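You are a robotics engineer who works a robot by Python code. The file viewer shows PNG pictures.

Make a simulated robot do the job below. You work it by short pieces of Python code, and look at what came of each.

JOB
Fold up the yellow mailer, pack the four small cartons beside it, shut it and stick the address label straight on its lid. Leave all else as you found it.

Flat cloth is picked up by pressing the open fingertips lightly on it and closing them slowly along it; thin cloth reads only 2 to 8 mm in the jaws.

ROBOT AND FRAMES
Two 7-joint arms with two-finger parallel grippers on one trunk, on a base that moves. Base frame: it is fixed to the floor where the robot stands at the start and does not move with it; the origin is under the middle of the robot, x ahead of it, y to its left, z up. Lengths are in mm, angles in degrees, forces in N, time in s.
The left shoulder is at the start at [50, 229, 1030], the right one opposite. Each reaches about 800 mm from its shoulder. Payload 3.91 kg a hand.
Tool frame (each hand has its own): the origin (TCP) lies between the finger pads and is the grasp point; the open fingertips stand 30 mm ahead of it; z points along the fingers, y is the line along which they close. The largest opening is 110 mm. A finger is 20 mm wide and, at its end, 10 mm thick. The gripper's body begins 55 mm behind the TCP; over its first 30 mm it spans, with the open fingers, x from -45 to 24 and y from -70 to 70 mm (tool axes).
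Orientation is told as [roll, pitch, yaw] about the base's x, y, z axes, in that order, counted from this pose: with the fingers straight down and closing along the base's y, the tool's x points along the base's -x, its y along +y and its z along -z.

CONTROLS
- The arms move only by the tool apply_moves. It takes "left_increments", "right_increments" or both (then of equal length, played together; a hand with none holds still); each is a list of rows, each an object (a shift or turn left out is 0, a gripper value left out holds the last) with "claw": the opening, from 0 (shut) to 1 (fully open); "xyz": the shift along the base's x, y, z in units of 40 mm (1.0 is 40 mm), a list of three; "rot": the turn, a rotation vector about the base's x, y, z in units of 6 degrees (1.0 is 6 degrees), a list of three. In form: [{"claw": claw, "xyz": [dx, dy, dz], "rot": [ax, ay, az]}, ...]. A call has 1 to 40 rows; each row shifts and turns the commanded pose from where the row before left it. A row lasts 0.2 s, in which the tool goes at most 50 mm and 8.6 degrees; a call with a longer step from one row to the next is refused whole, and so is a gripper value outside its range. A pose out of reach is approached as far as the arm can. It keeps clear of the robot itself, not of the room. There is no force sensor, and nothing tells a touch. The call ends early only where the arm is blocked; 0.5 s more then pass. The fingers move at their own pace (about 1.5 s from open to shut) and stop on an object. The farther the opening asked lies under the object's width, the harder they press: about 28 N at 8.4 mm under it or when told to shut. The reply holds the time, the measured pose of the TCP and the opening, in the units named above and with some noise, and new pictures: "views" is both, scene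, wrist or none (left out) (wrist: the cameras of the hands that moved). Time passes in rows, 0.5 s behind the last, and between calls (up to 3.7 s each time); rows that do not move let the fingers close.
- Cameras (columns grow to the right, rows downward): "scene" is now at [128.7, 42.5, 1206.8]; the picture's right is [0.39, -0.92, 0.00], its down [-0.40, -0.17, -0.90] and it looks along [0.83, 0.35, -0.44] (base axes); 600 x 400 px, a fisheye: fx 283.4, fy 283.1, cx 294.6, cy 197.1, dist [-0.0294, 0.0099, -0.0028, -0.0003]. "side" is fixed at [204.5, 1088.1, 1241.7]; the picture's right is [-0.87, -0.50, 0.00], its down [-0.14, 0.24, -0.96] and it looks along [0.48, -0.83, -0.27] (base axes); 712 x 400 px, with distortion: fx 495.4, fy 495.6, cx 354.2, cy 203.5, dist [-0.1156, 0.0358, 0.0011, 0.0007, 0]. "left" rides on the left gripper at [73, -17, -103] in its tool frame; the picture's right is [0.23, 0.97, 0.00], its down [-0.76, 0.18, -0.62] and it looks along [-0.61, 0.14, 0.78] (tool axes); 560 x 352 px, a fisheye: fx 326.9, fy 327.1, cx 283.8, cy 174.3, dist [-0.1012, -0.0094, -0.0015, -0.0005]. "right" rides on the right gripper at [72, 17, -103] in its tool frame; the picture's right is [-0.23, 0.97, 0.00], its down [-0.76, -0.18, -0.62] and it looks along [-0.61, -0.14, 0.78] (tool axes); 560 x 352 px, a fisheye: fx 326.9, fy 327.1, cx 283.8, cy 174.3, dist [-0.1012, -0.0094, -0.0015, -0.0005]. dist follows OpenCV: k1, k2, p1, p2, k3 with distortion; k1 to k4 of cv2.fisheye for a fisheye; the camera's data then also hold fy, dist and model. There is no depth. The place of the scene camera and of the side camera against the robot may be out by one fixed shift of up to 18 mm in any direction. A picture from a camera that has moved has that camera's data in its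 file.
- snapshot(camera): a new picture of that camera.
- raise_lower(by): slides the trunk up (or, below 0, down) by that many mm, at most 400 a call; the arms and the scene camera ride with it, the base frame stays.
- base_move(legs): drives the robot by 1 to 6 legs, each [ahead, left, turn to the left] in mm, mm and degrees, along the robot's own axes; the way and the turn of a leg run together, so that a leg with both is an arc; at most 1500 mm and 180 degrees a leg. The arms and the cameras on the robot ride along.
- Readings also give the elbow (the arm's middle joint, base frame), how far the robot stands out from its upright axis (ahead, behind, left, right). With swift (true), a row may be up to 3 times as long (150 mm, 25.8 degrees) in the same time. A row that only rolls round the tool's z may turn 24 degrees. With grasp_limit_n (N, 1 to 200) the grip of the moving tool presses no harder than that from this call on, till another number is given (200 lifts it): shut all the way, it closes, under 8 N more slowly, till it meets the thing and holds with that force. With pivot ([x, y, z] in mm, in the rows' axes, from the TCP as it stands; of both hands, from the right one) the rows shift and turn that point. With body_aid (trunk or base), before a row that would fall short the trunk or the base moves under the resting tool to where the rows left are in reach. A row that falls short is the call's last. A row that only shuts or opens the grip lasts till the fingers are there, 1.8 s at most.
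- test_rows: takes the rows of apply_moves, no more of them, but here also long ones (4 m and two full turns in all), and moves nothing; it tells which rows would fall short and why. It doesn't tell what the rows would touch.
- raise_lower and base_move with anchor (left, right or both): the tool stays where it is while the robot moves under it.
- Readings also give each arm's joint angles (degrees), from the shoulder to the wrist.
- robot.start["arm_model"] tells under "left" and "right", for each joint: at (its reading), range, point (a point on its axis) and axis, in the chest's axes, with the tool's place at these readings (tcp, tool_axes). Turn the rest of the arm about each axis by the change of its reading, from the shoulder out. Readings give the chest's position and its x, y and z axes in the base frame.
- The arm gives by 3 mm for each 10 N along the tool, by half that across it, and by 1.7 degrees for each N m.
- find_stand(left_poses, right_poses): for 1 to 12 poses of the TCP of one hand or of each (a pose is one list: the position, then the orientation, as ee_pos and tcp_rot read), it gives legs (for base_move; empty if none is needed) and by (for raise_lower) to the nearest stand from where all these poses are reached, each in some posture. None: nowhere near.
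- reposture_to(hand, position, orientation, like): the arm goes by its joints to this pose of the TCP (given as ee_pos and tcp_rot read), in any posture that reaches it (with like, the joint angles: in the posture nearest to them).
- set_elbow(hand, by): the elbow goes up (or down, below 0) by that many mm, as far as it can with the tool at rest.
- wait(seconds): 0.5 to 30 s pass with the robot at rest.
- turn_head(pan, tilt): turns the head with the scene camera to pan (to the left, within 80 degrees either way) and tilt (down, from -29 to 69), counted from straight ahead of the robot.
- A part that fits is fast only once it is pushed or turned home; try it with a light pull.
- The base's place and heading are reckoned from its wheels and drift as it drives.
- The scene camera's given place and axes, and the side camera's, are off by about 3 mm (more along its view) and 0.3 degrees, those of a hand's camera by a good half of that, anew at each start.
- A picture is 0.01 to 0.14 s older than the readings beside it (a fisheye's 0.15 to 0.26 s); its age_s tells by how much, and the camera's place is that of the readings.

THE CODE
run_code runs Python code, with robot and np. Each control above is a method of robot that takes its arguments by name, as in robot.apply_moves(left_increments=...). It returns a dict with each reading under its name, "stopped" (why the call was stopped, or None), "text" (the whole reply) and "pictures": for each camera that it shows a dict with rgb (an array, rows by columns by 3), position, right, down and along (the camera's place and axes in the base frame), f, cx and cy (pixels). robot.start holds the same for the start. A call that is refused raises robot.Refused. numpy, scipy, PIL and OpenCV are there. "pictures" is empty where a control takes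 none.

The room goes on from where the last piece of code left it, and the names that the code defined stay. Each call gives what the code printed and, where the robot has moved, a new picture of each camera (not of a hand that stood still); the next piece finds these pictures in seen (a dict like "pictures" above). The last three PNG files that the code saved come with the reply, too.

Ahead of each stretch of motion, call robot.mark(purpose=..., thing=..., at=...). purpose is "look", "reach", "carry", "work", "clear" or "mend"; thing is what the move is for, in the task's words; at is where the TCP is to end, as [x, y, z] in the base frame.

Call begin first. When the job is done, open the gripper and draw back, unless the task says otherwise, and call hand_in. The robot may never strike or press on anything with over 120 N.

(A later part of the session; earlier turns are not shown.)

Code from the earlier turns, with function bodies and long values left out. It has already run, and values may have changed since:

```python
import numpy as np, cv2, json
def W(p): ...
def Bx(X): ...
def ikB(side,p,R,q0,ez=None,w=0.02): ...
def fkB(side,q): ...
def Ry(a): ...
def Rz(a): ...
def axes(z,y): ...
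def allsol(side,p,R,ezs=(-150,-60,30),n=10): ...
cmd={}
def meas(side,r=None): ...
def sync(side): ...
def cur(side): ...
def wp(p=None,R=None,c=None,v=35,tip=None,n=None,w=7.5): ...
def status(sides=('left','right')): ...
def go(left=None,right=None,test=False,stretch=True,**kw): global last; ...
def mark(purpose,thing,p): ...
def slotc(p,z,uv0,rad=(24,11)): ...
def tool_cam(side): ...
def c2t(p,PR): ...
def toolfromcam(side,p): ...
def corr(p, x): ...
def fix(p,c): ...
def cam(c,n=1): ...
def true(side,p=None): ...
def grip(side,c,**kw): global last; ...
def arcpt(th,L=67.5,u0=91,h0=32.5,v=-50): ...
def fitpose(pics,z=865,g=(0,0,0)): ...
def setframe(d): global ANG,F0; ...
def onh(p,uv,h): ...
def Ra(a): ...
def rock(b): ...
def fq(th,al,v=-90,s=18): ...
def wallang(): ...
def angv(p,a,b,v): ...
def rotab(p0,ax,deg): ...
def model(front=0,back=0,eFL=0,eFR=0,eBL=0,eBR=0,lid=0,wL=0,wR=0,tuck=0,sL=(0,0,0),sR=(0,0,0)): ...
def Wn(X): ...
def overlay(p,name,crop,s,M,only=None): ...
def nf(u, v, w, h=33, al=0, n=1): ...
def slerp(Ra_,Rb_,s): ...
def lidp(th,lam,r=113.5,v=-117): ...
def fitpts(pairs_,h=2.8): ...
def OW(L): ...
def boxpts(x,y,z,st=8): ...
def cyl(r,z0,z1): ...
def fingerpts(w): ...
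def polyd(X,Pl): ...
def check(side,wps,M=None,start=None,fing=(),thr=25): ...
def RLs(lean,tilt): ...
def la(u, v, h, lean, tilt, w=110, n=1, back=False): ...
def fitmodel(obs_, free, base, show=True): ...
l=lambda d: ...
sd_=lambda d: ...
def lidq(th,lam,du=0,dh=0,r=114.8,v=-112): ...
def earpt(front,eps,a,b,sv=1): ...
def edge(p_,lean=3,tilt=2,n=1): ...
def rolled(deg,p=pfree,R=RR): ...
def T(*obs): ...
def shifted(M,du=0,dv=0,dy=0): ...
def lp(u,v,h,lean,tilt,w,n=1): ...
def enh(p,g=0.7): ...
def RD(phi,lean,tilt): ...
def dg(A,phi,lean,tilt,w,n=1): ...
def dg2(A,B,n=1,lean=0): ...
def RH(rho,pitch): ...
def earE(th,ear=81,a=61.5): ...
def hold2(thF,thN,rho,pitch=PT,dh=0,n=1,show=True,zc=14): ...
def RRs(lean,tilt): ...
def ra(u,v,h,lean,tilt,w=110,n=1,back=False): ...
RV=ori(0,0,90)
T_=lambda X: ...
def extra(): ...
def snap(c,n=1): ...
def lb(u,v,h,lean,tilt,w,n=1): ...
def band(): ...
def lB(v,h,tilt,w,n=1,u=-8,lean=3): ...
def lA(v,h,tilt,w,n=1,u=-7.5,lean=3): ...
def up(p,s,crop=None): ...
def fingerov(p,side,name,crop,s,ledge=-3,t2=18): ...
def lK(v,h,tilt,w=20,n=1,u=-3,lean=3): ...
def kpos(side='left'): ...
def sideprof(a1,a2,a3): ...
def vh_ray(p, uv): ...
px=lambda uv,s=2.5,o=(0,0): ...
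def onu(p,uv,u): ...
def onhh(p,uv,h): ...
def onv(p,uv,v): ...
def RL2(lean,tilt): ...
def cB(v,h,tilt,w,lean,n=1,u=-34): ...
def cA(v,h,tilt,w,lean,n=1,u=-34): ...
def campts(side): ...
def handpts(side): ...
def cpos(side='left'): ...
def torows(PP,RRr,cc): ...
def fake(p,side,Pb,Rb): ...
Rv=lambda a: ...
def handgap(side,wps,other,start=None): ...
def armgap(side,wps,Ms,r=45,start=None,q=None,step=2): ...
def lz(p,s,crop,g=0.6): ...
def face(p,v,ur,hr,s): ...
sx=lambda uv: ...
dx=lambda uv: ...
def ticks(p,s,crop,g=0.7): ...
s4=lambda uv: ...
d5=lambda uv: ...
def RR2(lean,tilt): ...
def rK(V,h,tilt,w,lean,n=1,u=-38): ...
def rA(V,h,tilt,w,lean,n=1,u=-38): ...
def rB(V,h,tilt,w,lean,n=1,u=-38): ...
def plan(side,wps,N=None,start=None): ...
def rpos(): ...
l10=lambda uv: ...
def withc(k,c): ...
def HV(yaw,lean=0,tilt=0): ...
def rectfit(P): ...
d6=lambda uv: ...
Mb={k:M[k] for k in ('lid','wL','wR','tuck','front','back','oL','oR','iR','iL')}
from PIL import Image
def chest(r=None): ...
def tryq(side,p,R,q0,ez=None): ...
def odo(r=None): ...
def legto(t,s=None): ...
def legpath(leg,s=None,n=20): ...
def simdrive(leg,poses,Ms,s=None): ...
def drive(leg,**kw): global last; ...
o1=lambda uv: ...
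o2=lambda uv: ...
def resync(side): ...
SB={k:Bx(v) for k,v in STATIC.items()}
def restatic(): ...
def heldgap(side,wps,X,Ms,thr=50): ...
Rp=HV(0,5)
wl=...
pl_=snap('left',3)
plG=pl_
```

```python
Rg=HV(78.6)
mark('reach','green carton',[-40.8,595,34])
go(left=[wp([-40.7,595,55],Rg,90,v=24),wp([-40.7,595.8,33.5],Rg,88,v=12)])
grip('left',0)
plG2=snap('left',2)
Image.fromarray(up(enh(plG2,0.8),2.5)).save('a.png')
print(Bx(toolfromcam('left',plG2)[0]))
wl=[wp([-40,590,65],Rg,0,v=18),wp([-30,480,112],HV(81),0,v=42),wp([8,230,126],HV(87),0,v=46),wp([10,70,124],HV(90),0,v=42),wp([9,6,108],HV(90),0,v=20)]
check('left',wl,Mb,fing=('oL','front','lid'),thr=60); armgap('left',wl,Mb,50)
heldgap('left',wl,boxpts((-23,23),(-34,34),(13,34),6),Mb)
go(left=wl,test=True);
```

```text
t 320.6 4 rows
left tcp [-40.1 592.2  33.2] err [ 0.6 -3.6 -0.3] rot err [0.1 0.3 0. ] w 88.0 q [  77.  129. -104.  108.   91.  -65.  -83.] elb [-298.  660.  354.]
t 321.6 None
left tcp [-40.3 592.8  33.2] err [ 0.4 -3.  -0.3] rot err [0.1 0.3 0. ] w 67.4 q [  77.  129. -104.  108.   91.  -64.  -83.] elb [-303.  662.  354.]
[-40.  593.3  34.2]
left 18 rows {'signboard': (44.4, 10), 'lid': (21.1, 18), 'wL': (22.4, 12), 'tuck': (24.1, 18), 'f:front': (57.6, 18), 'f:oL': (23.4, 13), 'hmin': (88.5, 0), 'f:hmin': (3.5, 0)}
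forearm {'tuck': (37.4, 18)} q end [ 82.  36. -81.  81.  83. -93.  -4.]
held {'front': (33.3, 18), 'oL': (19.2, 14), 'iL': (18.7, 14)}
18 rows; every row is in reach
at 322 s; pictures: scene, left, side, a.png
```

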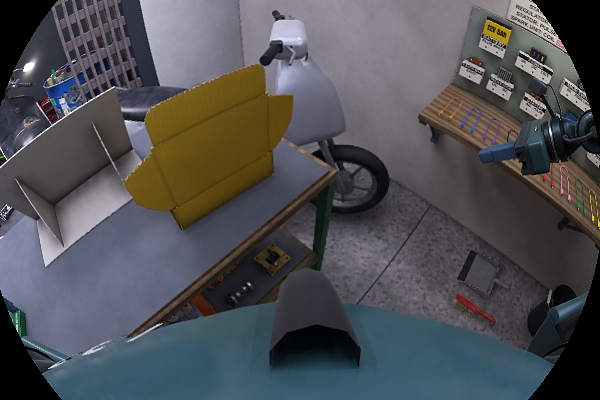

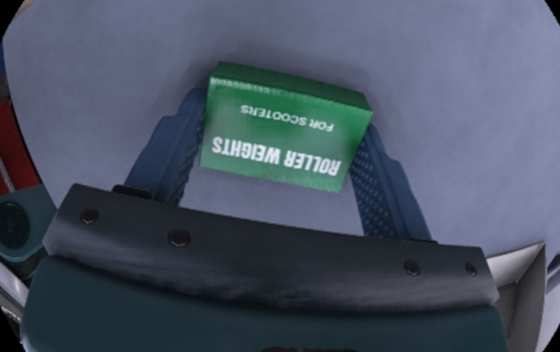

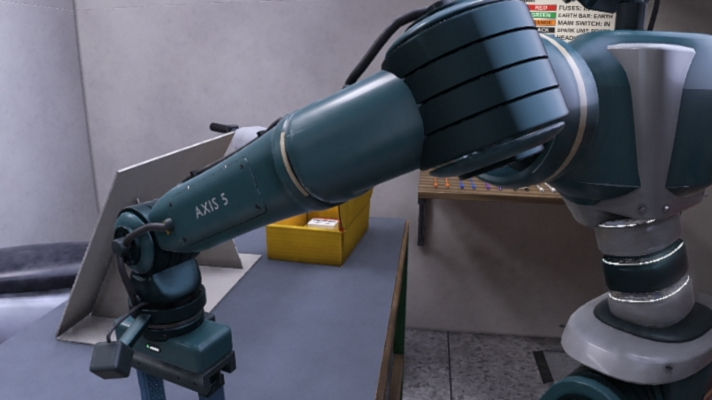

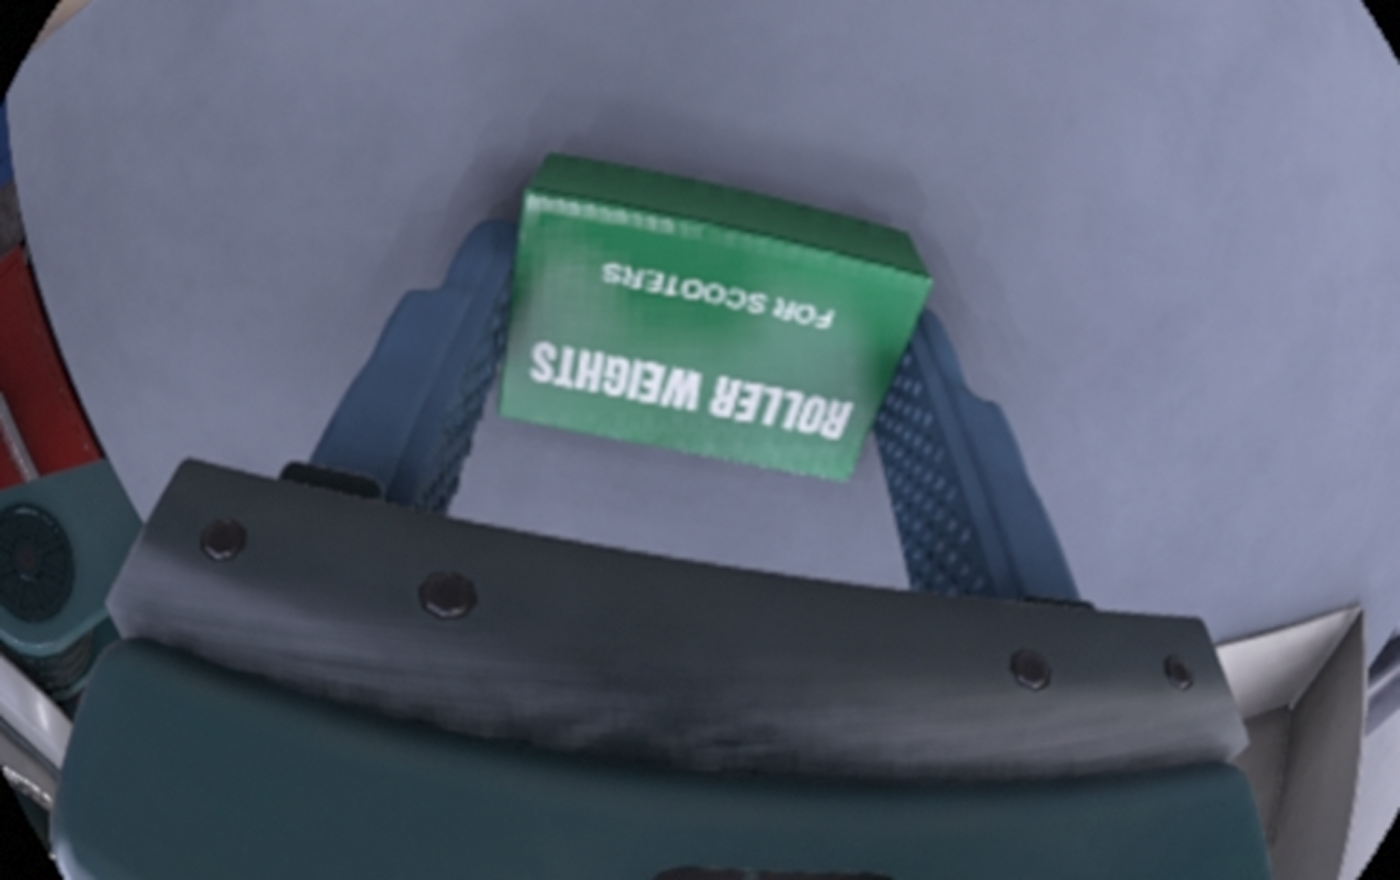

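```python
P_,R_=toolfromcam('left',plG2)
Cg=[R_.T@(W(onhh(plG2,px(uv),21))-P_) for uv in [(526,190),(932,280),(849,482),(500,413)]]; print(np.round(Cg,1),np.mean(Cg,0))
wl=wl[:-1]+[wp([9,12,112],HV(90),0,v=25),wp([7,4,80],HV(90),0,v=16)]
check('left',wl,Mb,fing=('oL','front','lid'),thr=30)
mark('carry','green carton',[6,3,36])
go(left=wl)
pl_=snap('left',4)
Image.fromarray(up(enh(pl_,0.8),2.5)).save('a.png')
```

```text
[[ 22.7 -35.1  13.4]
 [ 22.4  31.3  13. ]
 [-22.5  31.9  13. ]
 [-21.4 -35.   13.4]] [ 0.3 -1.7 13.2]
left 19 rows {'lid': (17.6, 19), 'wL': (22.5, 12), 'tuck': (23.0, 18), 'f:oL': (23.4, 13), 'hmin': (88.5, 0), 'f:hmin': (3.5, 0)}
t 325.9 19 rows
left tcp [ 7.   1.4 79.3] err [-0.  -2.6 -0.7] rot err [ 0.1  0.4 -0.3] w 67.4 q [ 76.  34. -77.  80.  78. -93.  -5.] elb [-35. 299. 257.]
at 326 s; pictures: scene, left, side, a.png
```

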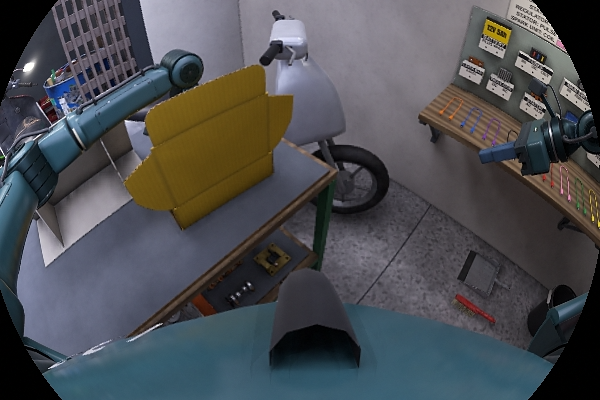

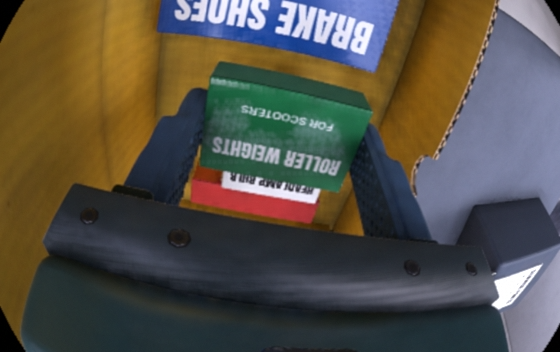

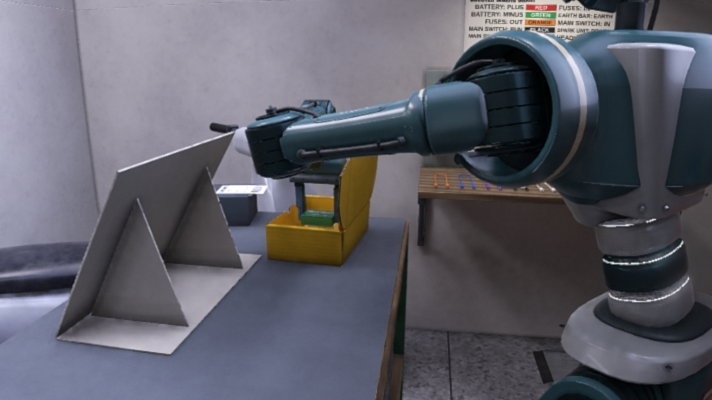

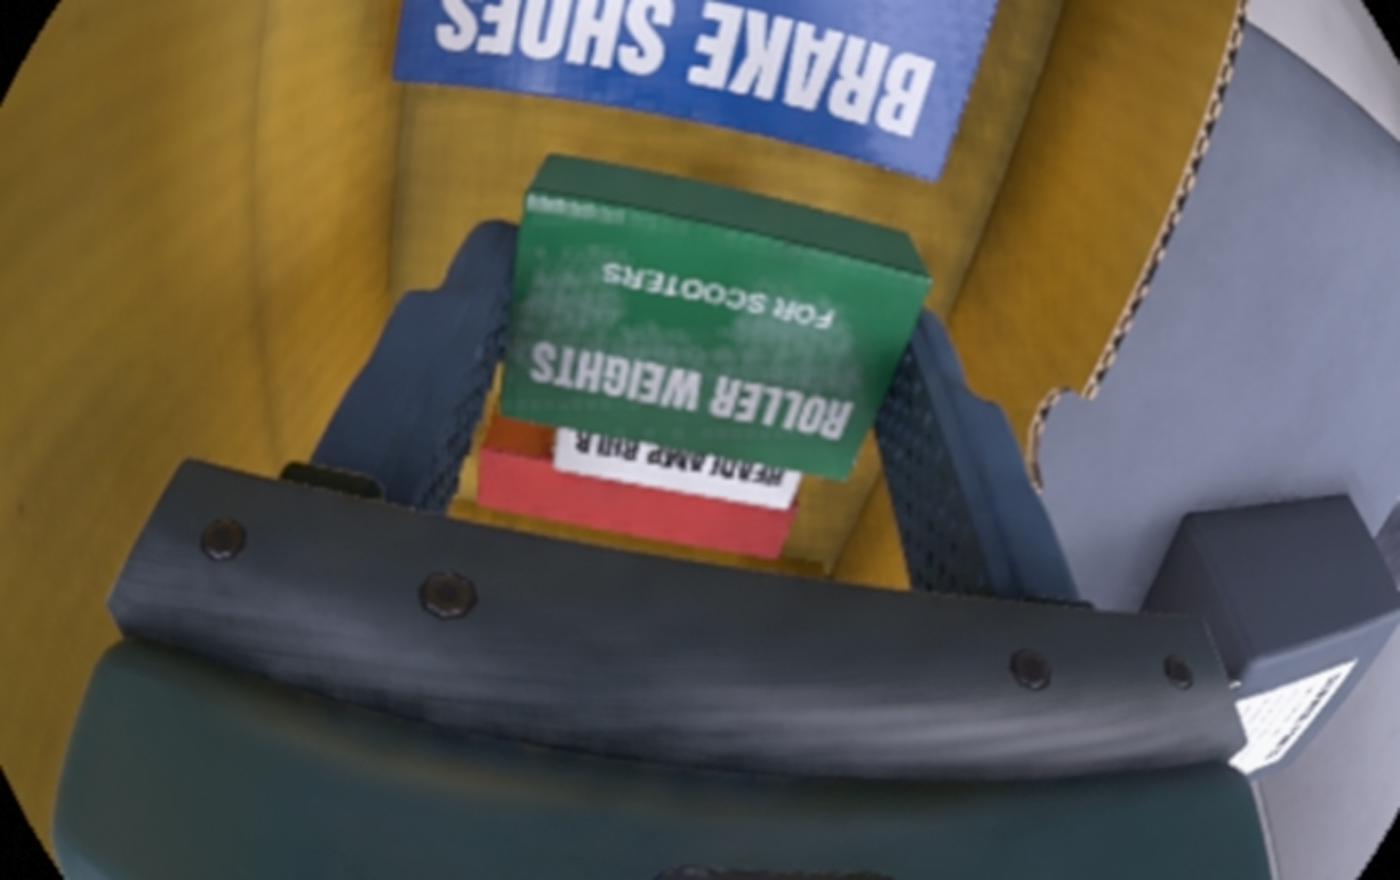

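```python
plG3=pl_
P_,R_=toolfromcam('left',plG3); print('tcp',Bx(P_),'green',np.round([Bx(P_+R_@c) for c in Cg],1))
for h in (27,29): print('blue edge',onhh(plG3,px((393,78)),h),onhh(plG3,px((938,183)),h))
for h in (33,35,37): print('white right top edge',onhh(plG3,px((554,468)),h),onhh(plG3,px((794,508)),h))
```

```text
tcp [ 6.6  1.2 80.9] green [[-28.5  24.   67.8]
 [ 37.9  23.6  67.7]
 [ 38.4 -21.2  67.6]
 [-28.5 -20.1  67.7]]
blue edge [-68.1  28.8  27. ] [48.  28.7 27. ]
blue edge [-67.3  29.3  29. ] [47.2 29.3 29. ]
white right top edge [-19.3 -61.9  33. ] [ 41.9 -60.9  33. ]
white right top edge [-19.2 -60.1  35. ] [ 41.2 -59.2  35. ]
white right top edge [-19.1 -58.3  37. ] [ 40.5 -57.4  37. ]
at 326 s; pictures: none, as the robot has not moved
```

```python
wl=[wp([7,5.8,62],HV(90),0,v=14),wp([7,5.8,45],HV(90),0,v=12),wp([7,5.8,36],HV(90),0,v=8)]
check('left',wl,Mb,fing=('front',),thr=30); armgap('left',wl,Mb,50)
go(left=wl)
pl_=snap('left',3); print(Bx(toolfromcam('left',pl_)[0]))
Image.fromarray(up(enh(pl_,0.8),2.5)).save('a.png')
```

```text
left 4 rows {'lid': (15.3, 4), 'front': (21.0, 4), 'back': (25.4, 4), 'hmin': (91.0, 4), 'f:hmin': (6.0, 4)}
forearm {'lid': (27.4, 4), 'wL': (28.1, 4), 'tuck': (27.5, 4)} q end [ 72.  34. -79.  79.  75. -88.  -5.]
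t 327.1 4 rows
left tcp [ 6.6  3.2 36.6] err [-0.4 -2.6  0.6] rot err [ 0.2  0.4 -0.2] w 67.4 q [ 73.  34. -80.  78.  77. -88.  -5.] elb [-37. 300. 238.]
[ 7.9  4.2 37.2]
at 327 s; pictures: scene, left, side, a.png
```

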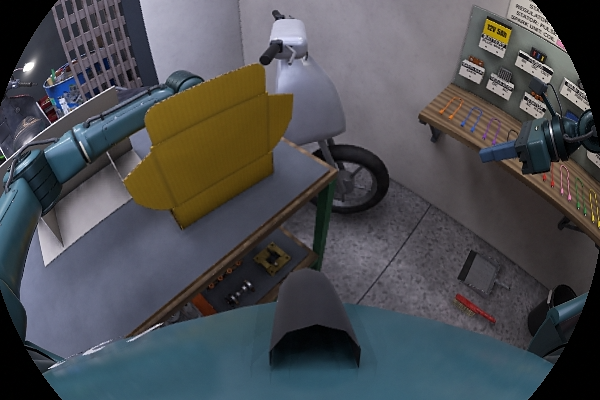

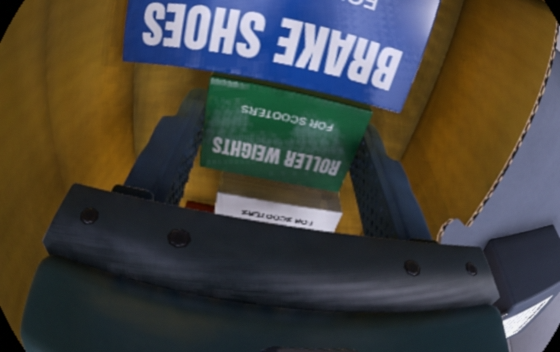

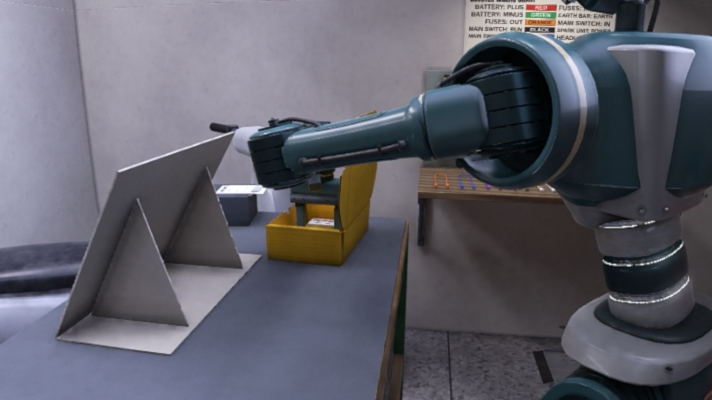

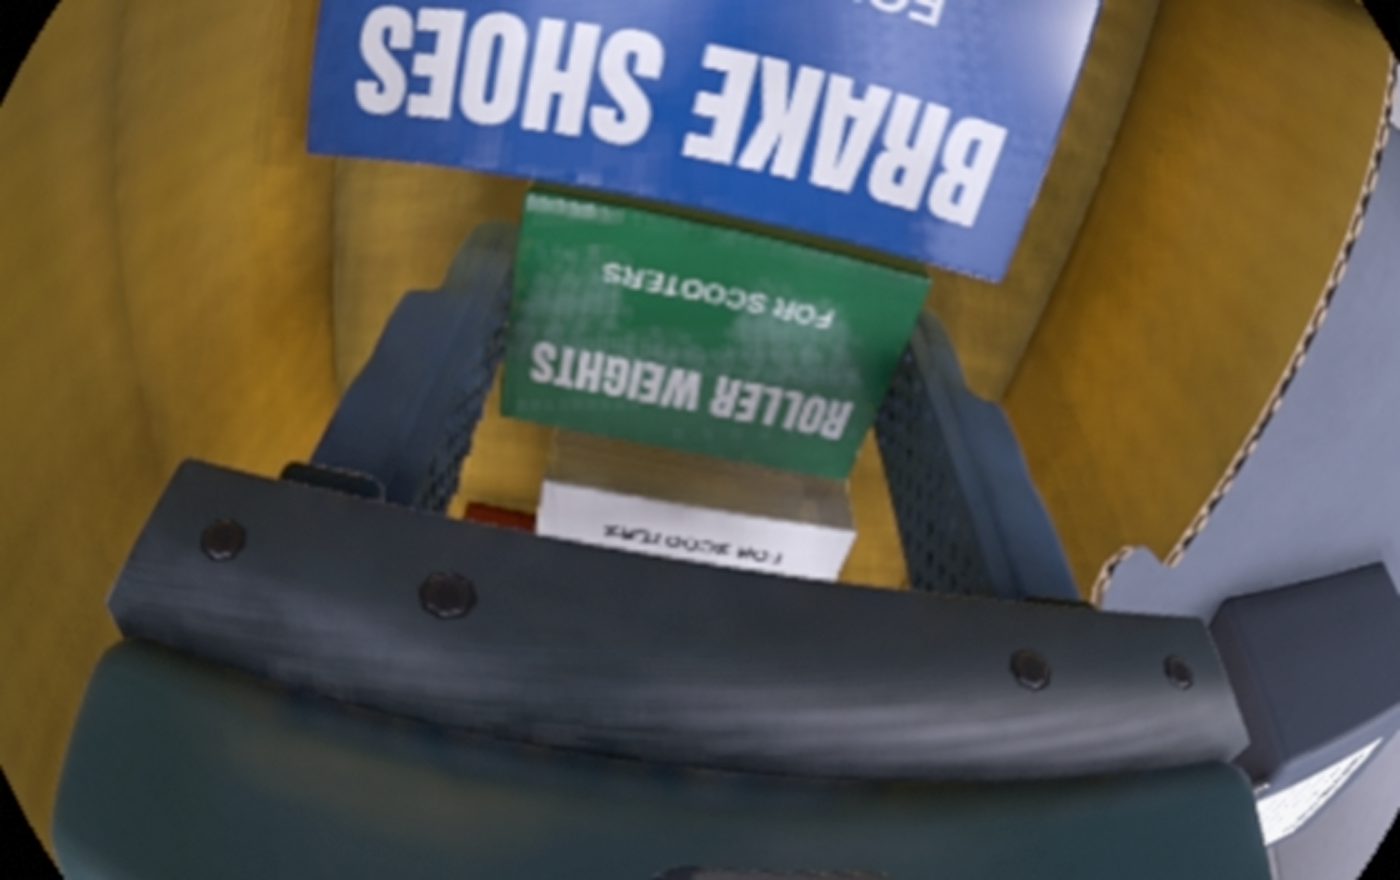

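```python
def RW(side,az=45,tilt=30,roll=0):
    sg=1 if side=='left' else -1; a=np.radians(-sg*az); t=np.radians(tilt)
    z=np.array([np.cos(t)*np.cos(a),np.cos(t)*np.sin(a),-np.sin(t)]); x=sg*np.array([-np.sin(a),np.cos(a),0]); R=np.stack([x,np.cross(z,x),z],1)
    return R@Rz(roll)
HINGE=np.array([-77.0,0,70.])
def lidax(th): t=np.radians(th); return np.array([np.sin(t),0,np.cos(t)]),np.array([np.cos(t),0,-np.sin(t)])
def wingpt(side,th,ph,r,s):
    sg=1 if side=='left' else -1; es,en=lidax(th); ev=np.array([0,sg,0.]); f=np.radians(ph)
    er=np.cos(f)*ev+np.sin(f)*en; nin=np.cos(f)*en-np.sin(f)*ev
    return HINGE+s*es+104*ev+r*er-1.4*nin,nin,er
TIPC=np.array([[a,b,30.] for a in(-9.5,9.5) for b in(-9.5,9.5)])
def wingpose(side,th,ph,R,ro=53,s=78,ri=None):
    X,nin,er=wingpt(side,th,ph,ro,s); C=TIPC@R.T; i=int(np.argmax(C@nin))
    if TIPC[i,0]<0: X,nin,er=wingpt(side,th,ph,ro-19 if ri is None else ri,s)
    return X-C[i]
def Mlid(th,pL=0,pR=0,tau=0):
    m=model(front=88,back=87,lid=th+3,wL=pL,wR=pR,tuck=tau); o=dict(Mb)
    for k in ('lid','wL','wR','tuck'): o[k]=m[k]
    return o
print(np.round(Mlid(-3)['lid'],1),np.round(Mlid(45,97,97,100)['tuck'][[0,3]],1),np.round(Mlid(45,97,97)['wL'][5],1),wingpt('left',45,97,60,118.5)[0])
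SEQ=[(-3,0),(7,7),(14,15),(16,30),(15,50),(13,75),(13,100),(30,100),(48,100)]
S3=[-540,3,0.5]
FAKE=[S3[0]+5.6,S3[1],S3[2],317]
for side,q in (('left',np.array([70,60,-70,125,70,-40,-70.])),('right',np.array([70,70,-70,125,-110,40,110.]))):
    for th,ph in SEQ:
        R=RW(side); p=wingpose(side,th,ph,R); q,e=ikB(side,p,R,q,ez=-30); Mm=Mlid(th,ph,ph)
        X=p+handpts(side)@R.T; Fg=p+fingerpts(0)@R.T
        print(side,th,ph,np.round(p,1),'e',round(e,1),np.round(q),'hand',{k:round(float(polyd(X,Mm[k]).min())) for k in ('lid','tuck','w'+side[0].upper(),'o'+side[0].upper())},'fing wall',round(float(polyd(Fg,Mm['o'+side[0].upper()]).min())),'sign',round(float(polyd(X,SB['signboard']).min())))
FAKE=None
```

```text
[[ -77.2 -105.    70. ]
 [ -84.9 -105.   215.3]
 [ -84.9  105.   215.3]
 [ -77.2  105.    70. ]] [[  25.6 -100.   172.9]
 [  61.2  -80.   122.1]] [ 48.7  96.7 111.7] [ 49.   98.1 111.6]
left -3 0 [-110.9  172.   154.6] e 0.0 [ 69.  77. -83. 134.  52. -27. -61.] hand {'lid': 83, 'tuck': 82, 'wL': 60, 'oL': 155} fing wall 75 sign 224
left 7 7 [-90.9 171.8 153.6] e 0.0 [ 73.  74. -86. 130.  55. -26. -63.] hand {'lid': 86, 'tuck': 88, 'wL': 65, 'oL': 142} fing wall 69 sign 205
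left 14 15 [-74.6 170.6 149.5] e 0.0 [ 75.  71. -89. 127.  56. -25. -64.] hand {'lid': 86, 'tuck': 89, 'wL': 70, 'oL': 130} fing wall 64 sign 190
left 16 30 [-59.6 165.6 144.8] e 0.0 [ 77.  69. -91. 124.  56. -24. -64.] hand {'lid': 75, 'tuck': 78, 'wL': 72, 'oL': 116} fing wall 58 sign 177
left 15 50 [-47.5 155.4 145.6] e 0.0 [ 78.  65. -92. 121.  55. -24. -62.] hand {'lid': 59, 'tuck': 61, 'wL': 61, 'oL': 103} fing wall 54 sign 166
left 13 75 [-42.8 142.6 145.5] e 0.0 [ 79.  63. -93. 121.  52. -25. -58.] hand {'lid': 44, 'tuck': 45, 'wL': 47, 'oL': 92} fing wall 50 sign 163
left 13 100 [-41.6 127.9 145.2] e 0.0 [ 80.  60. -94. 120.  47. -26. -53.] hand {'lid': 34, 'tuck': 34, 'wL': 37, 'oL': 81} fing wall 50 sign 163
left 30 100 [-23.8 127.9 127.5] e 0.0 [ 81.  58. -98. 116.  46. -22. -52.] hand {'lid': 47, 'tuck': 50, 'wL': 48, 'oL': 64} fing wall 32 sign 151
left 48 100 [-11.5 127.9 103.9] e 0.0 [  82.   55. -103.  111.   40.  -18.  -47.] hand {'lid': 53, 'tuck': 67, 'wL': 54, 'oL': 50} fing wall 8 sign 146
right -3 0 [-110.9 -172.   154.6] e 0.0 [  64.   79.  -78.  135. -126.   26.  117.] hand {'lid': 83, 'tuck': 82, 'wR': 60, 'oR': 155} fing wall 75 sign 391
right 7 7 [ -90.9 -171.8  153.6] e 0.0 [  69.   76.  -82.  131. -123.   25.  114.] hand {'lid': 86, 'tuck': 88, 'wR': 65, 'oR': 142} fing wall 69 sign 377
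right 14 15 [ -74.6 -170.6  149.5] e 0.0 [  72.   74.  -86.  127. -122.   24.  113.] hand {'lid': 86, 'tuck': 89, 'wR': 70, 'oR': 130} fing wall 64 sign 365
right 16 30 [ -59.6 -165.6  144.8] e 0.0 [  75.   71.  -89.  124. -122.   23.  114.] hand {'lid': 75, 'tuck': 78, 'wR': 72, 'oR': 116} fing wall 58 sign 352
right 15 50 [ -47.5 -155.4  145.6] e 0.0 [  77.   68.  -91.  122. -123.   24.  116.] hand {'lid': 59, 'tuck': 61, 'wR': 61, 'oR': 103} fing wall 54 sign 337
right 13 75 [ -42.8 -142.6  145.5] e 0.0 [  78.   65.  -92.  121. -127.   25.  120.] hand {'lid': 44, 'tuck': 45, 'wR': 47, 'oR': 92} fing wall 50 sign 324
right 13 100 [ -41.6 -127.9  145.2] e 0.0 [  80.   63.  -93.  121. -131.   26.  126.] hand {'lid': 34, 'tuck': 34, 'wR': 37, 'oR': 81} fing wall 50 sign 312
right 30 100 [ -23.8 -127.9  127.5] e 0.0 [  81.   60.  -97.  116. -133.   22.  127.] hand {'lid': 47, 'tuck': 50, 'wR': 48, 'oR': 64} fing wall 32 sign 302
right 48 100 [ -11.5 -127.9  103.9] e 0.0 [  82.   57. -103.  112. -139.   18.  132.] hand {'lid': 53, 'tuck': 67, 'wR': 54, 'oR': 50} fing wall 8 sign 297
at 327 s; pictures: none, as the robot has not moved
```

```python
FAKE=[S3[0]+5.6,S3[1],S3[2],317]
q=np.array([82,57,-103,112,-139,18,132.])
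for p in ([0,-100,230],[12,-30,255],[40,-30,204],[31,-30,167],[19,-30,150],[27,-30,125],[30,-30,100]):
    q,e=ikB('right',np.array(p,float),RV,q,ez=0); print(p,round(e,1),np.round(q),np.round(fkB('right',q)[2][3]))
for az in (15,30):
    R=Rz(az)@axes([1,0,0],[0,0,-1]); allsol('right',np.array([168,-130,76.]),R,ezs=(-150,),n=6)
allsol('right',np.array([0,-71,86.]),Rz(90)@axes([1,0,0],[0,0,-1]),ezs=(-150,),n=6)
FAKE=None
st=[cmd['left'][0],cmd['left'][1],77.]
wl=[wp([7,6,72],HV(90),77,v=20),wp([9,22,122],HV(90),77,v=32),wp([10,130,140],HV(82),60,v=46),wp([-10,245,165],HV(55),20,v=42),wp([-45,310,185],HV(25),0,v=35)]
check('left',wl,Mb,start=st,fing=('front','oL','wL'),thr=40); armgap('left',wl,Mb,50,start=st)
leg=legto(S3); print(leg,np.round(legpath(leg)[::5]))
simdrive(leg,{'left':([-45,310,185],HV(25),0),'right':(*cur('right'),0)},Mb)
go(left=wl,test=True);
```

```text
[0, -100, 230] 0.0 [ 89.  21. -68.  75. -97. 110. 143.] [-185. -314.  318.]
[12, -30, 255] 0.1 [  89.    5.  -60.   61. -106.  115.  142.] [-172. -234.  323.]
[40, -30, 204] 0.0 [  89.    5.  -69.   53. -104.  106.  137.] [-172. -229.  317.]
[31, -30, 167] 0.0 [ 89.   8. -80.  59. -96.  98. 141.] [-173. -248.  317.]
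[19, -30, 150] 0.0 [ 90.  10. -85.  64. -93.  95. 144.] [-174. -260.  317.]
[27, -30, 125] 0.0 [ 90.  10. -90.  61. -90.  90. 142.] [-173. -254.  317.]
[30, -30, 100] 0.0 [ 90.   9. -96.  60. -86.  85. 141.] [-173. -250.  317.]
   ez -150 [ 57.1  28.5 -79.9  68.2 -54.1 -30.4  33.1] elb [-242.6 -354.   167. ]
   ez -150 [ 56.2  30.3 -75.5  62.5  74.4  16.3 -98.4] elb [-247.7 -363.1  167. ]
   ez -150 [  56.2   30.3  -75.4   62.5 -105.6  -16.2   81.6] elb [-247.7 -363.1  167. ]
   ez -150 [ 42.5  23.2 -44.9  62.5 164.   -7.5 148.9] elb [-274.7 -332.8  112.4]
   ez -150 [ 54.2  34.7 -70.4  65.  -17.9  62.1 -15.9] elb [-261.8 -384.7  167. ]
   ez -150 [ 54.2  34.7 -70.4  65.  162.1 -62.  164.1] elb [-261.8 -384.7  167. ]
left 14 rows {'lid': (15.3, 0), 'wL': (18.9, 7), 'tuck': (23.1, 3), 'front': (21.0, 0), 'f:front': (11.5, 0), 'back': (25.4, 0), 'f:oL': (37.7, 6), 'hmin': (91.0, 0), 'f:hmin': (6.0, 0)}
forearm {'lid': (28.0, 0), 'wL': (28.9, 0), 'tuck': (27.9, 0)} q end [ 82.  95. -69. 129.  98. -99. -79.]
[59.9, -208.7, 41.6] [[-524.  215.  -41.]
 [-543.  164.  -31.]
 [-551.  110.  -20.]
 [-551.   56.  -10.]
 [-540.    3.    1.]]
left ends at [-244.9  392.3  185. ] elbow [-500.   543.   323.8] {}
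right ends at [-115.8 -329.1  196.5] elbow [-483.2 -536.   311.5] {}
14 rows; every row is in reach
at 327 s; pictures: scene, side
```

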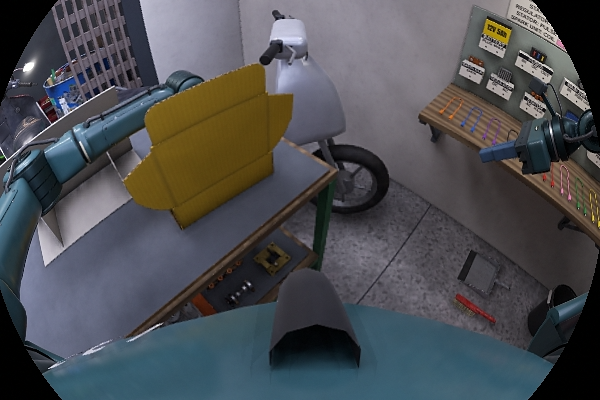

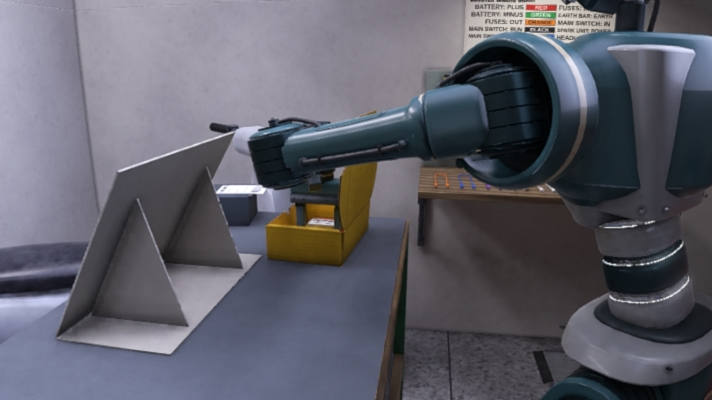

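```python
mark('clear','green carton',[-45,310,185])
grip('left',77)
ok=go(left=wl)
pdP=snap('side',3); psS2=snap('scene',3)
Image.fromarray(ticks(pdP,5,(240,130,400,290))).save('c.png')
leg=legto(S3); print(leg)
```

```text
t 327.7 None
left tcp [ 6.7  2.9 36.5] err [-0.3 -2.9  0.5] rot err [ 0.1  0.4 -0.3] w 77.2 q [ 73.  34. -80.  78.  77. -88.  -5.] elb [-37. 300. 238.]
t 331.1 14 rows
left tcp [-44.4 308.4 184.2] err [ 0.6 -1.6 -0.8] rot err [ 0.5  0.3 -0.2] w 0.0 q [ 77.  95. -65. 129.  98. -99. -79.] elb [-134.  590.  327.]
[59.9, -208.7, 41.6]
at 331 s; pictures: scene, left, side, c.png
```

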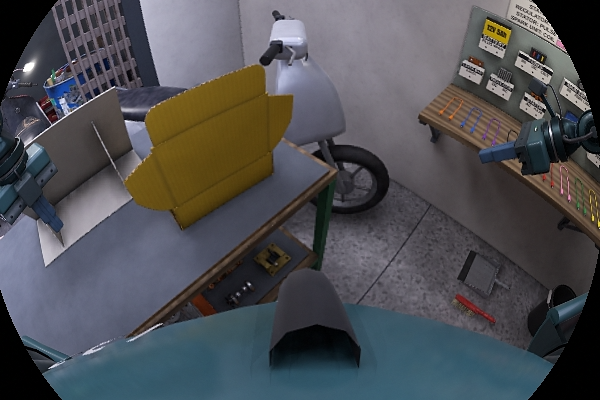

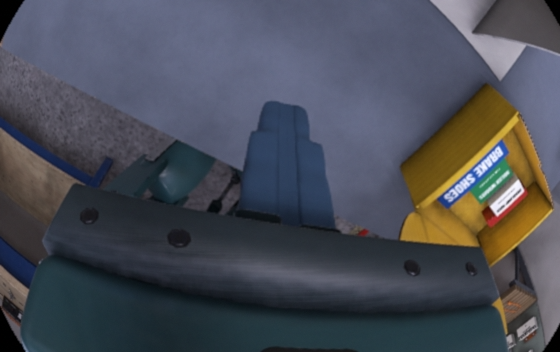

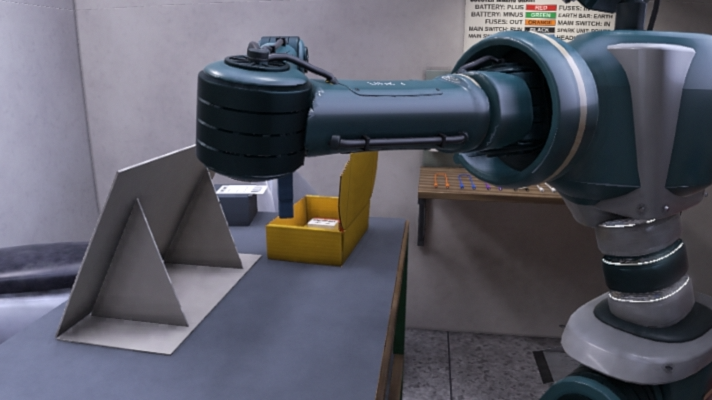

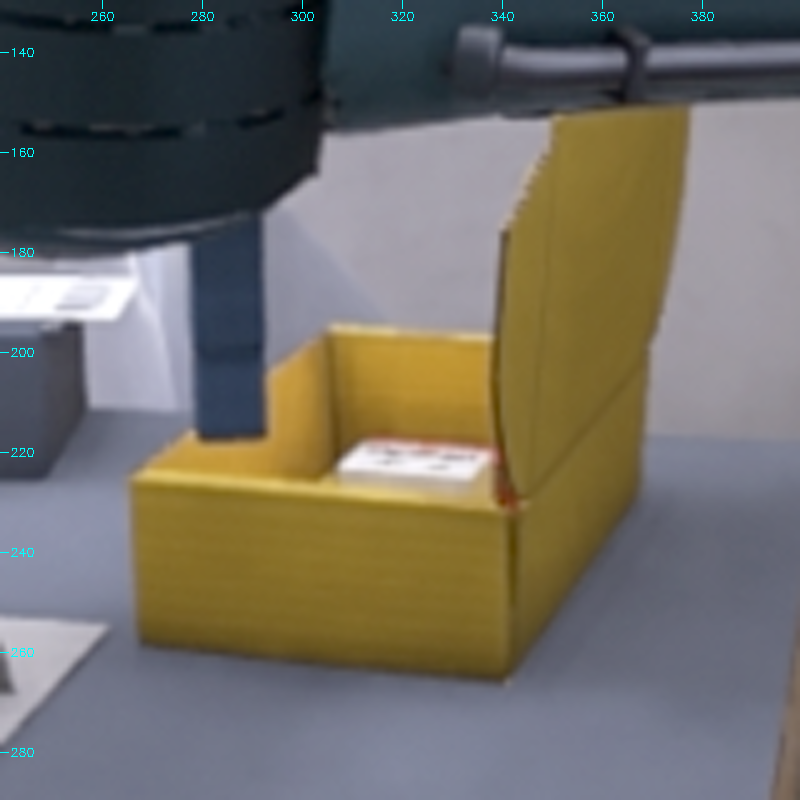

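```python
mark('reach','mailer lid wings',[-125,185,160])
drive(leg)
pl_=snap('left',3); ps=snap('scene',3); pr=snap('right',3)
overlay(pr,'a.png',np.array([0,0,560,352]),2.5,Mb,only=('base','back','front','oR','iR','wR'))
overlay(ps,'b.png',np.array([160,60,420,240]),5,Mb,only=('back','lid','wL','wR','tuck'))
```

```text
t 333.6 None odo [-538.3    4.5   -0.8]
left tcp [-235.1  387.7  184.4] err [-0.6  0.6 -0.6] rot err [0.3 0.4 0. ] w 0.0 q [ 77.  95. -65. 129.  98. -99. -79.] elb [-484.  546.  326.]
right tcp [-125.2 -336.3  196.9] err [-3.4  0.7  0.4] rot err [-0.1  0.3  0.3] w 0.0 q [ 110.   94. -105.  121.  -76.   55.  -19.] elb [-496. -536.  315.]
at 334 s; pictures: scene, right, left, side, a.png, b.png
```

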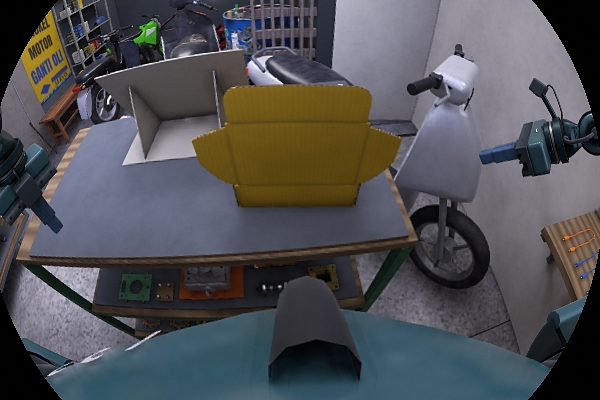

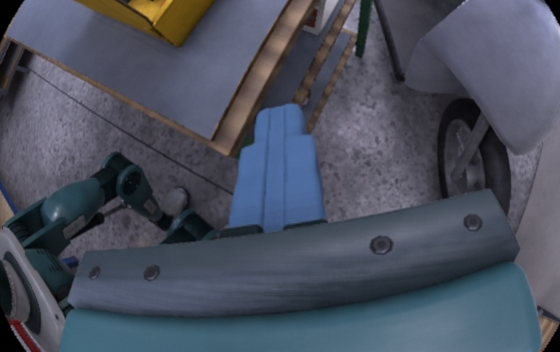

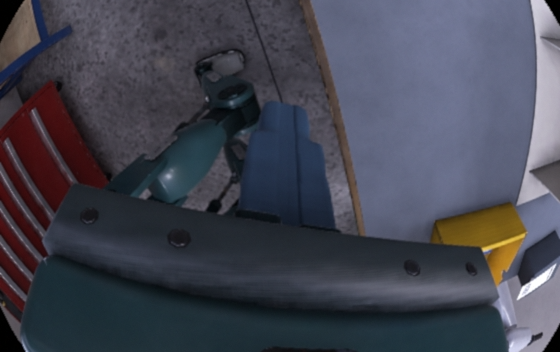

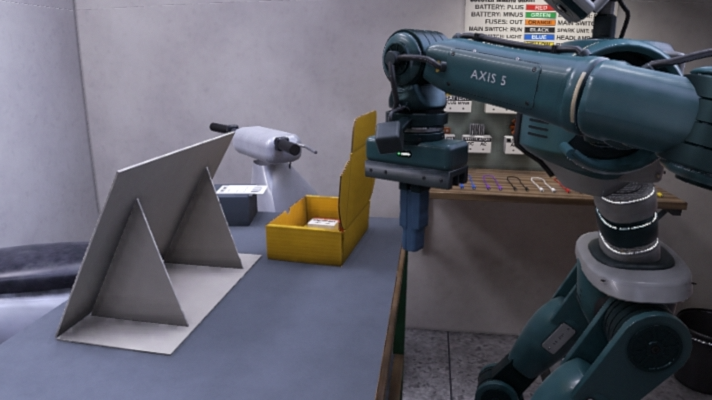

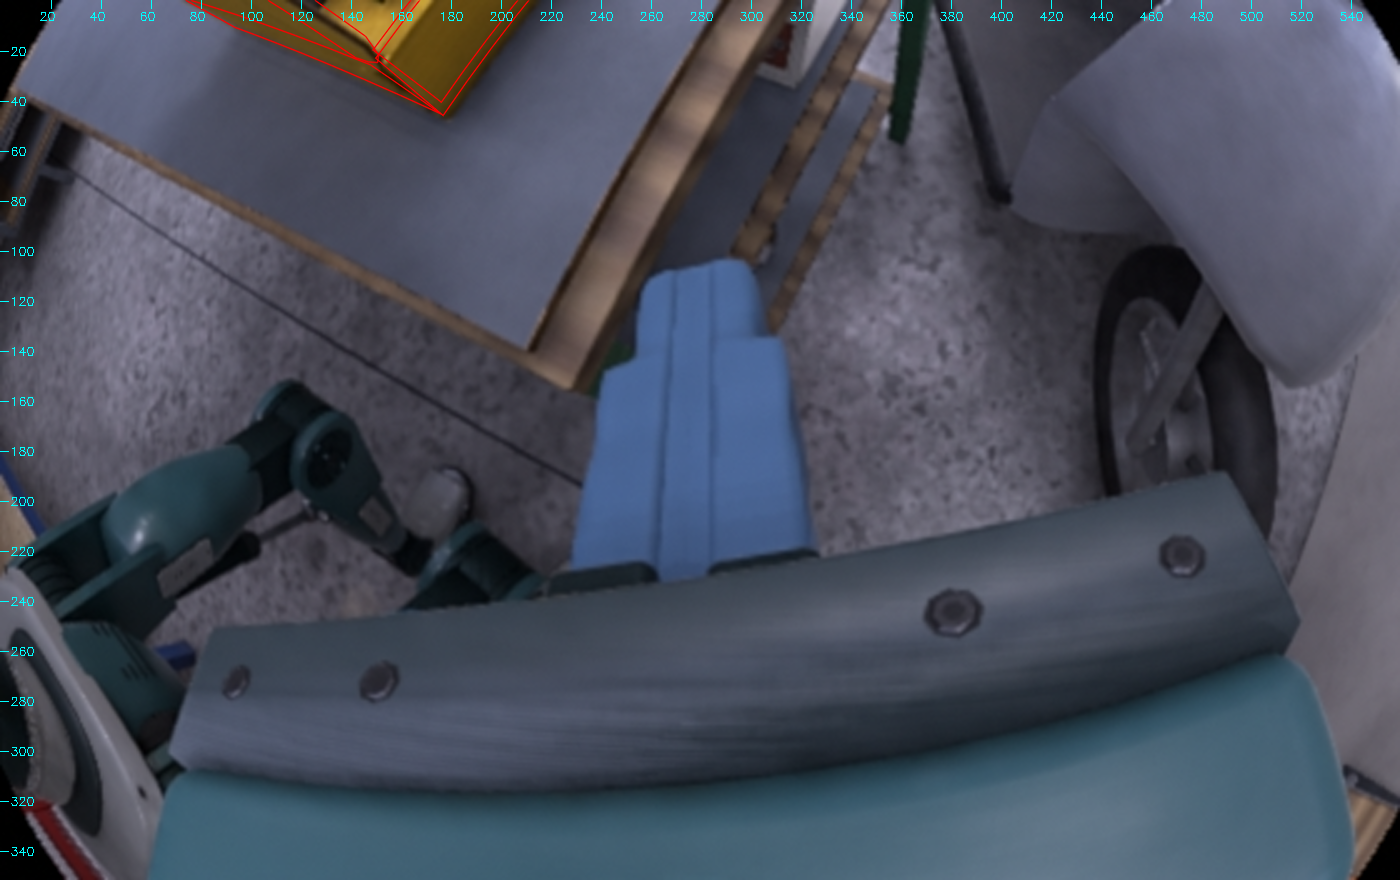

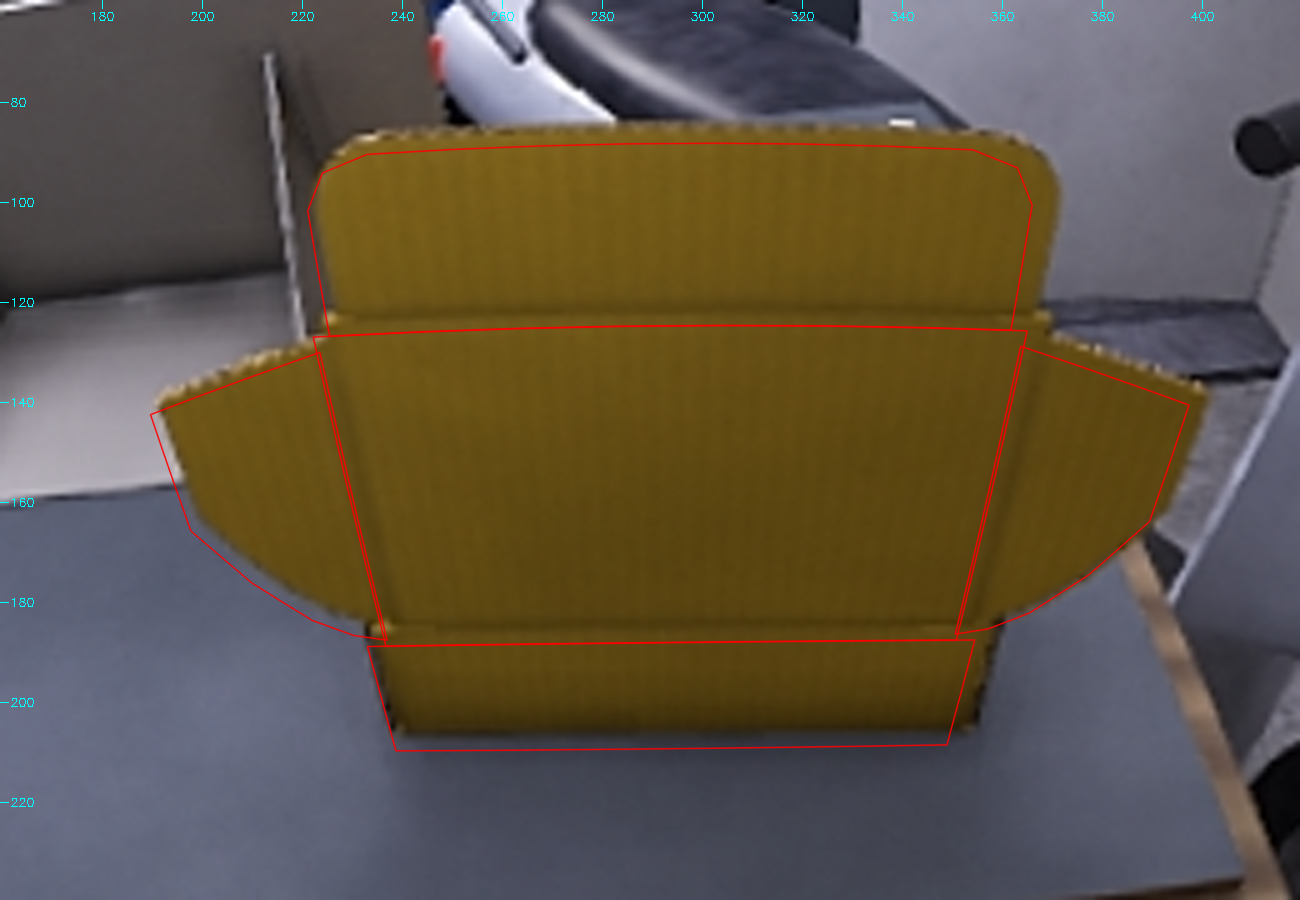

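```python
setframe([1.5,-2.5,-0.6]); restatic(); resync('left'); resync('right')
RWL,RWR=RW('left',45,35),RW('right',45,35)
pL0=wingpose('left',-3,0,RWL); pR0=wingpose('right',-3,0,RWR); print(pL0,pR0)
pl0,Rl0=cur('left'); pr0,Rr0=cur('right')
wl=[wp([-165,255,175],slerp(Rl0,RWL,0.65),0),wp(pL0+[-20,6,2],RWL,0,v=25)]
wr=[wp([-128,-240,178],slerp(Rr0,RWR,0.65),0),wp(pR0+[-20,-6,2],RWR,0,v=25)]
check('left',wl,Mb,fing=('wL',),thr=60); check('right',wr,Mb,fing=('wR',),thr=60)
armgap('left',wl,Mb); armgap('right',wr,Mb)
go(left=wl,right=wr,test=True);
```

```text
[-110.4  171.5  157.2] [-110.4 -171.5  157.2]
left 9 rows {'f:wL': (20.4, 9), 'hmin': (133.5, 9), 'f:hmin': (133.8, 9)}
right 12 rows {'f:wR': (20.4, 12), 'hmin': (133.5, 12), 'f:hmin': (133.8, 12)}
forearm {} q end [ 64.  79. -74. 137.  60. -34. -66.]
forearm {} q end [  95.   79. -107.  137. -121.   29.  117.]
12 rows; every row is in reach
at 334 s; pictures: scene, side
```

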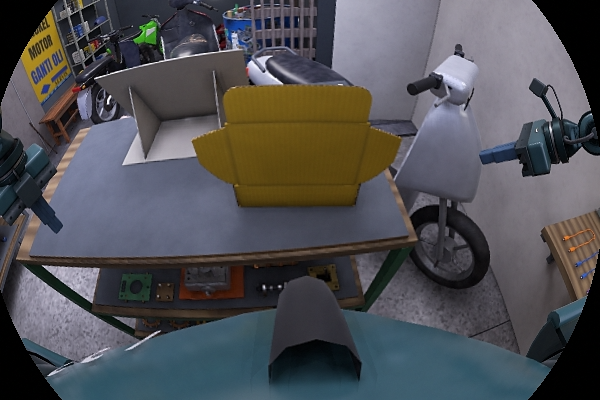

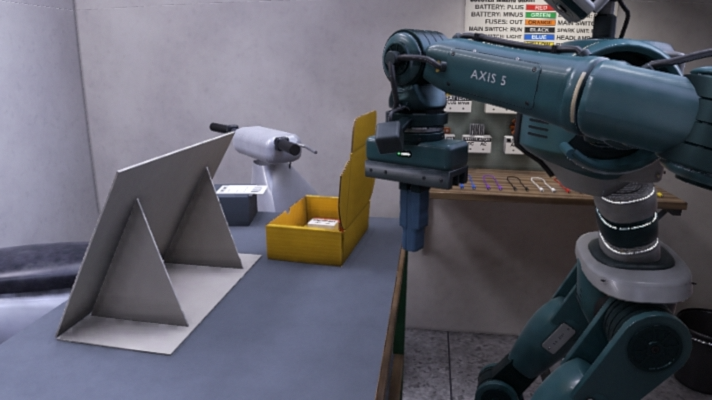

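```python
mark('reach','mailer lid wings',pR0+[-20,-6,2])
go(left=wl,right=wr)
pl_=snap('left',4); ps=snap('scene',3); pr=snap('right',4)
ON=('back','lid','wL','wR','tuck','oL','oR')
overlay(pl_,'a.png',np.array([0,0,560,352]),2.5,Mb,only=('back','lid','wL','oL'))
overlay(pr,'b.png',np.array([0,0,560,352]),2.5,Mb,only=('back','lid','wR','oR'))
```

```text
t 337.1 12 rows
left tcp [-131.5  176.8  160.3] err [-1.  -0.7  1.1] rot err [0.4 0.3 0. ] w 0.0 q [ 62.  79. -72. 137.  61. -35. -67.] elb [-416.  532.  288.]
right tcp [-129.2 -178.5  159.4] err [ 1.2 -1.   0.2] rot err [0.2 0.1 0.5] w 0.0 q [  98.   79. -110.  136. -120.   27.  117.] elb [-414. -526.  321.]
at 337 s; pictures: scene, right, left, side, a.png, b.png
```

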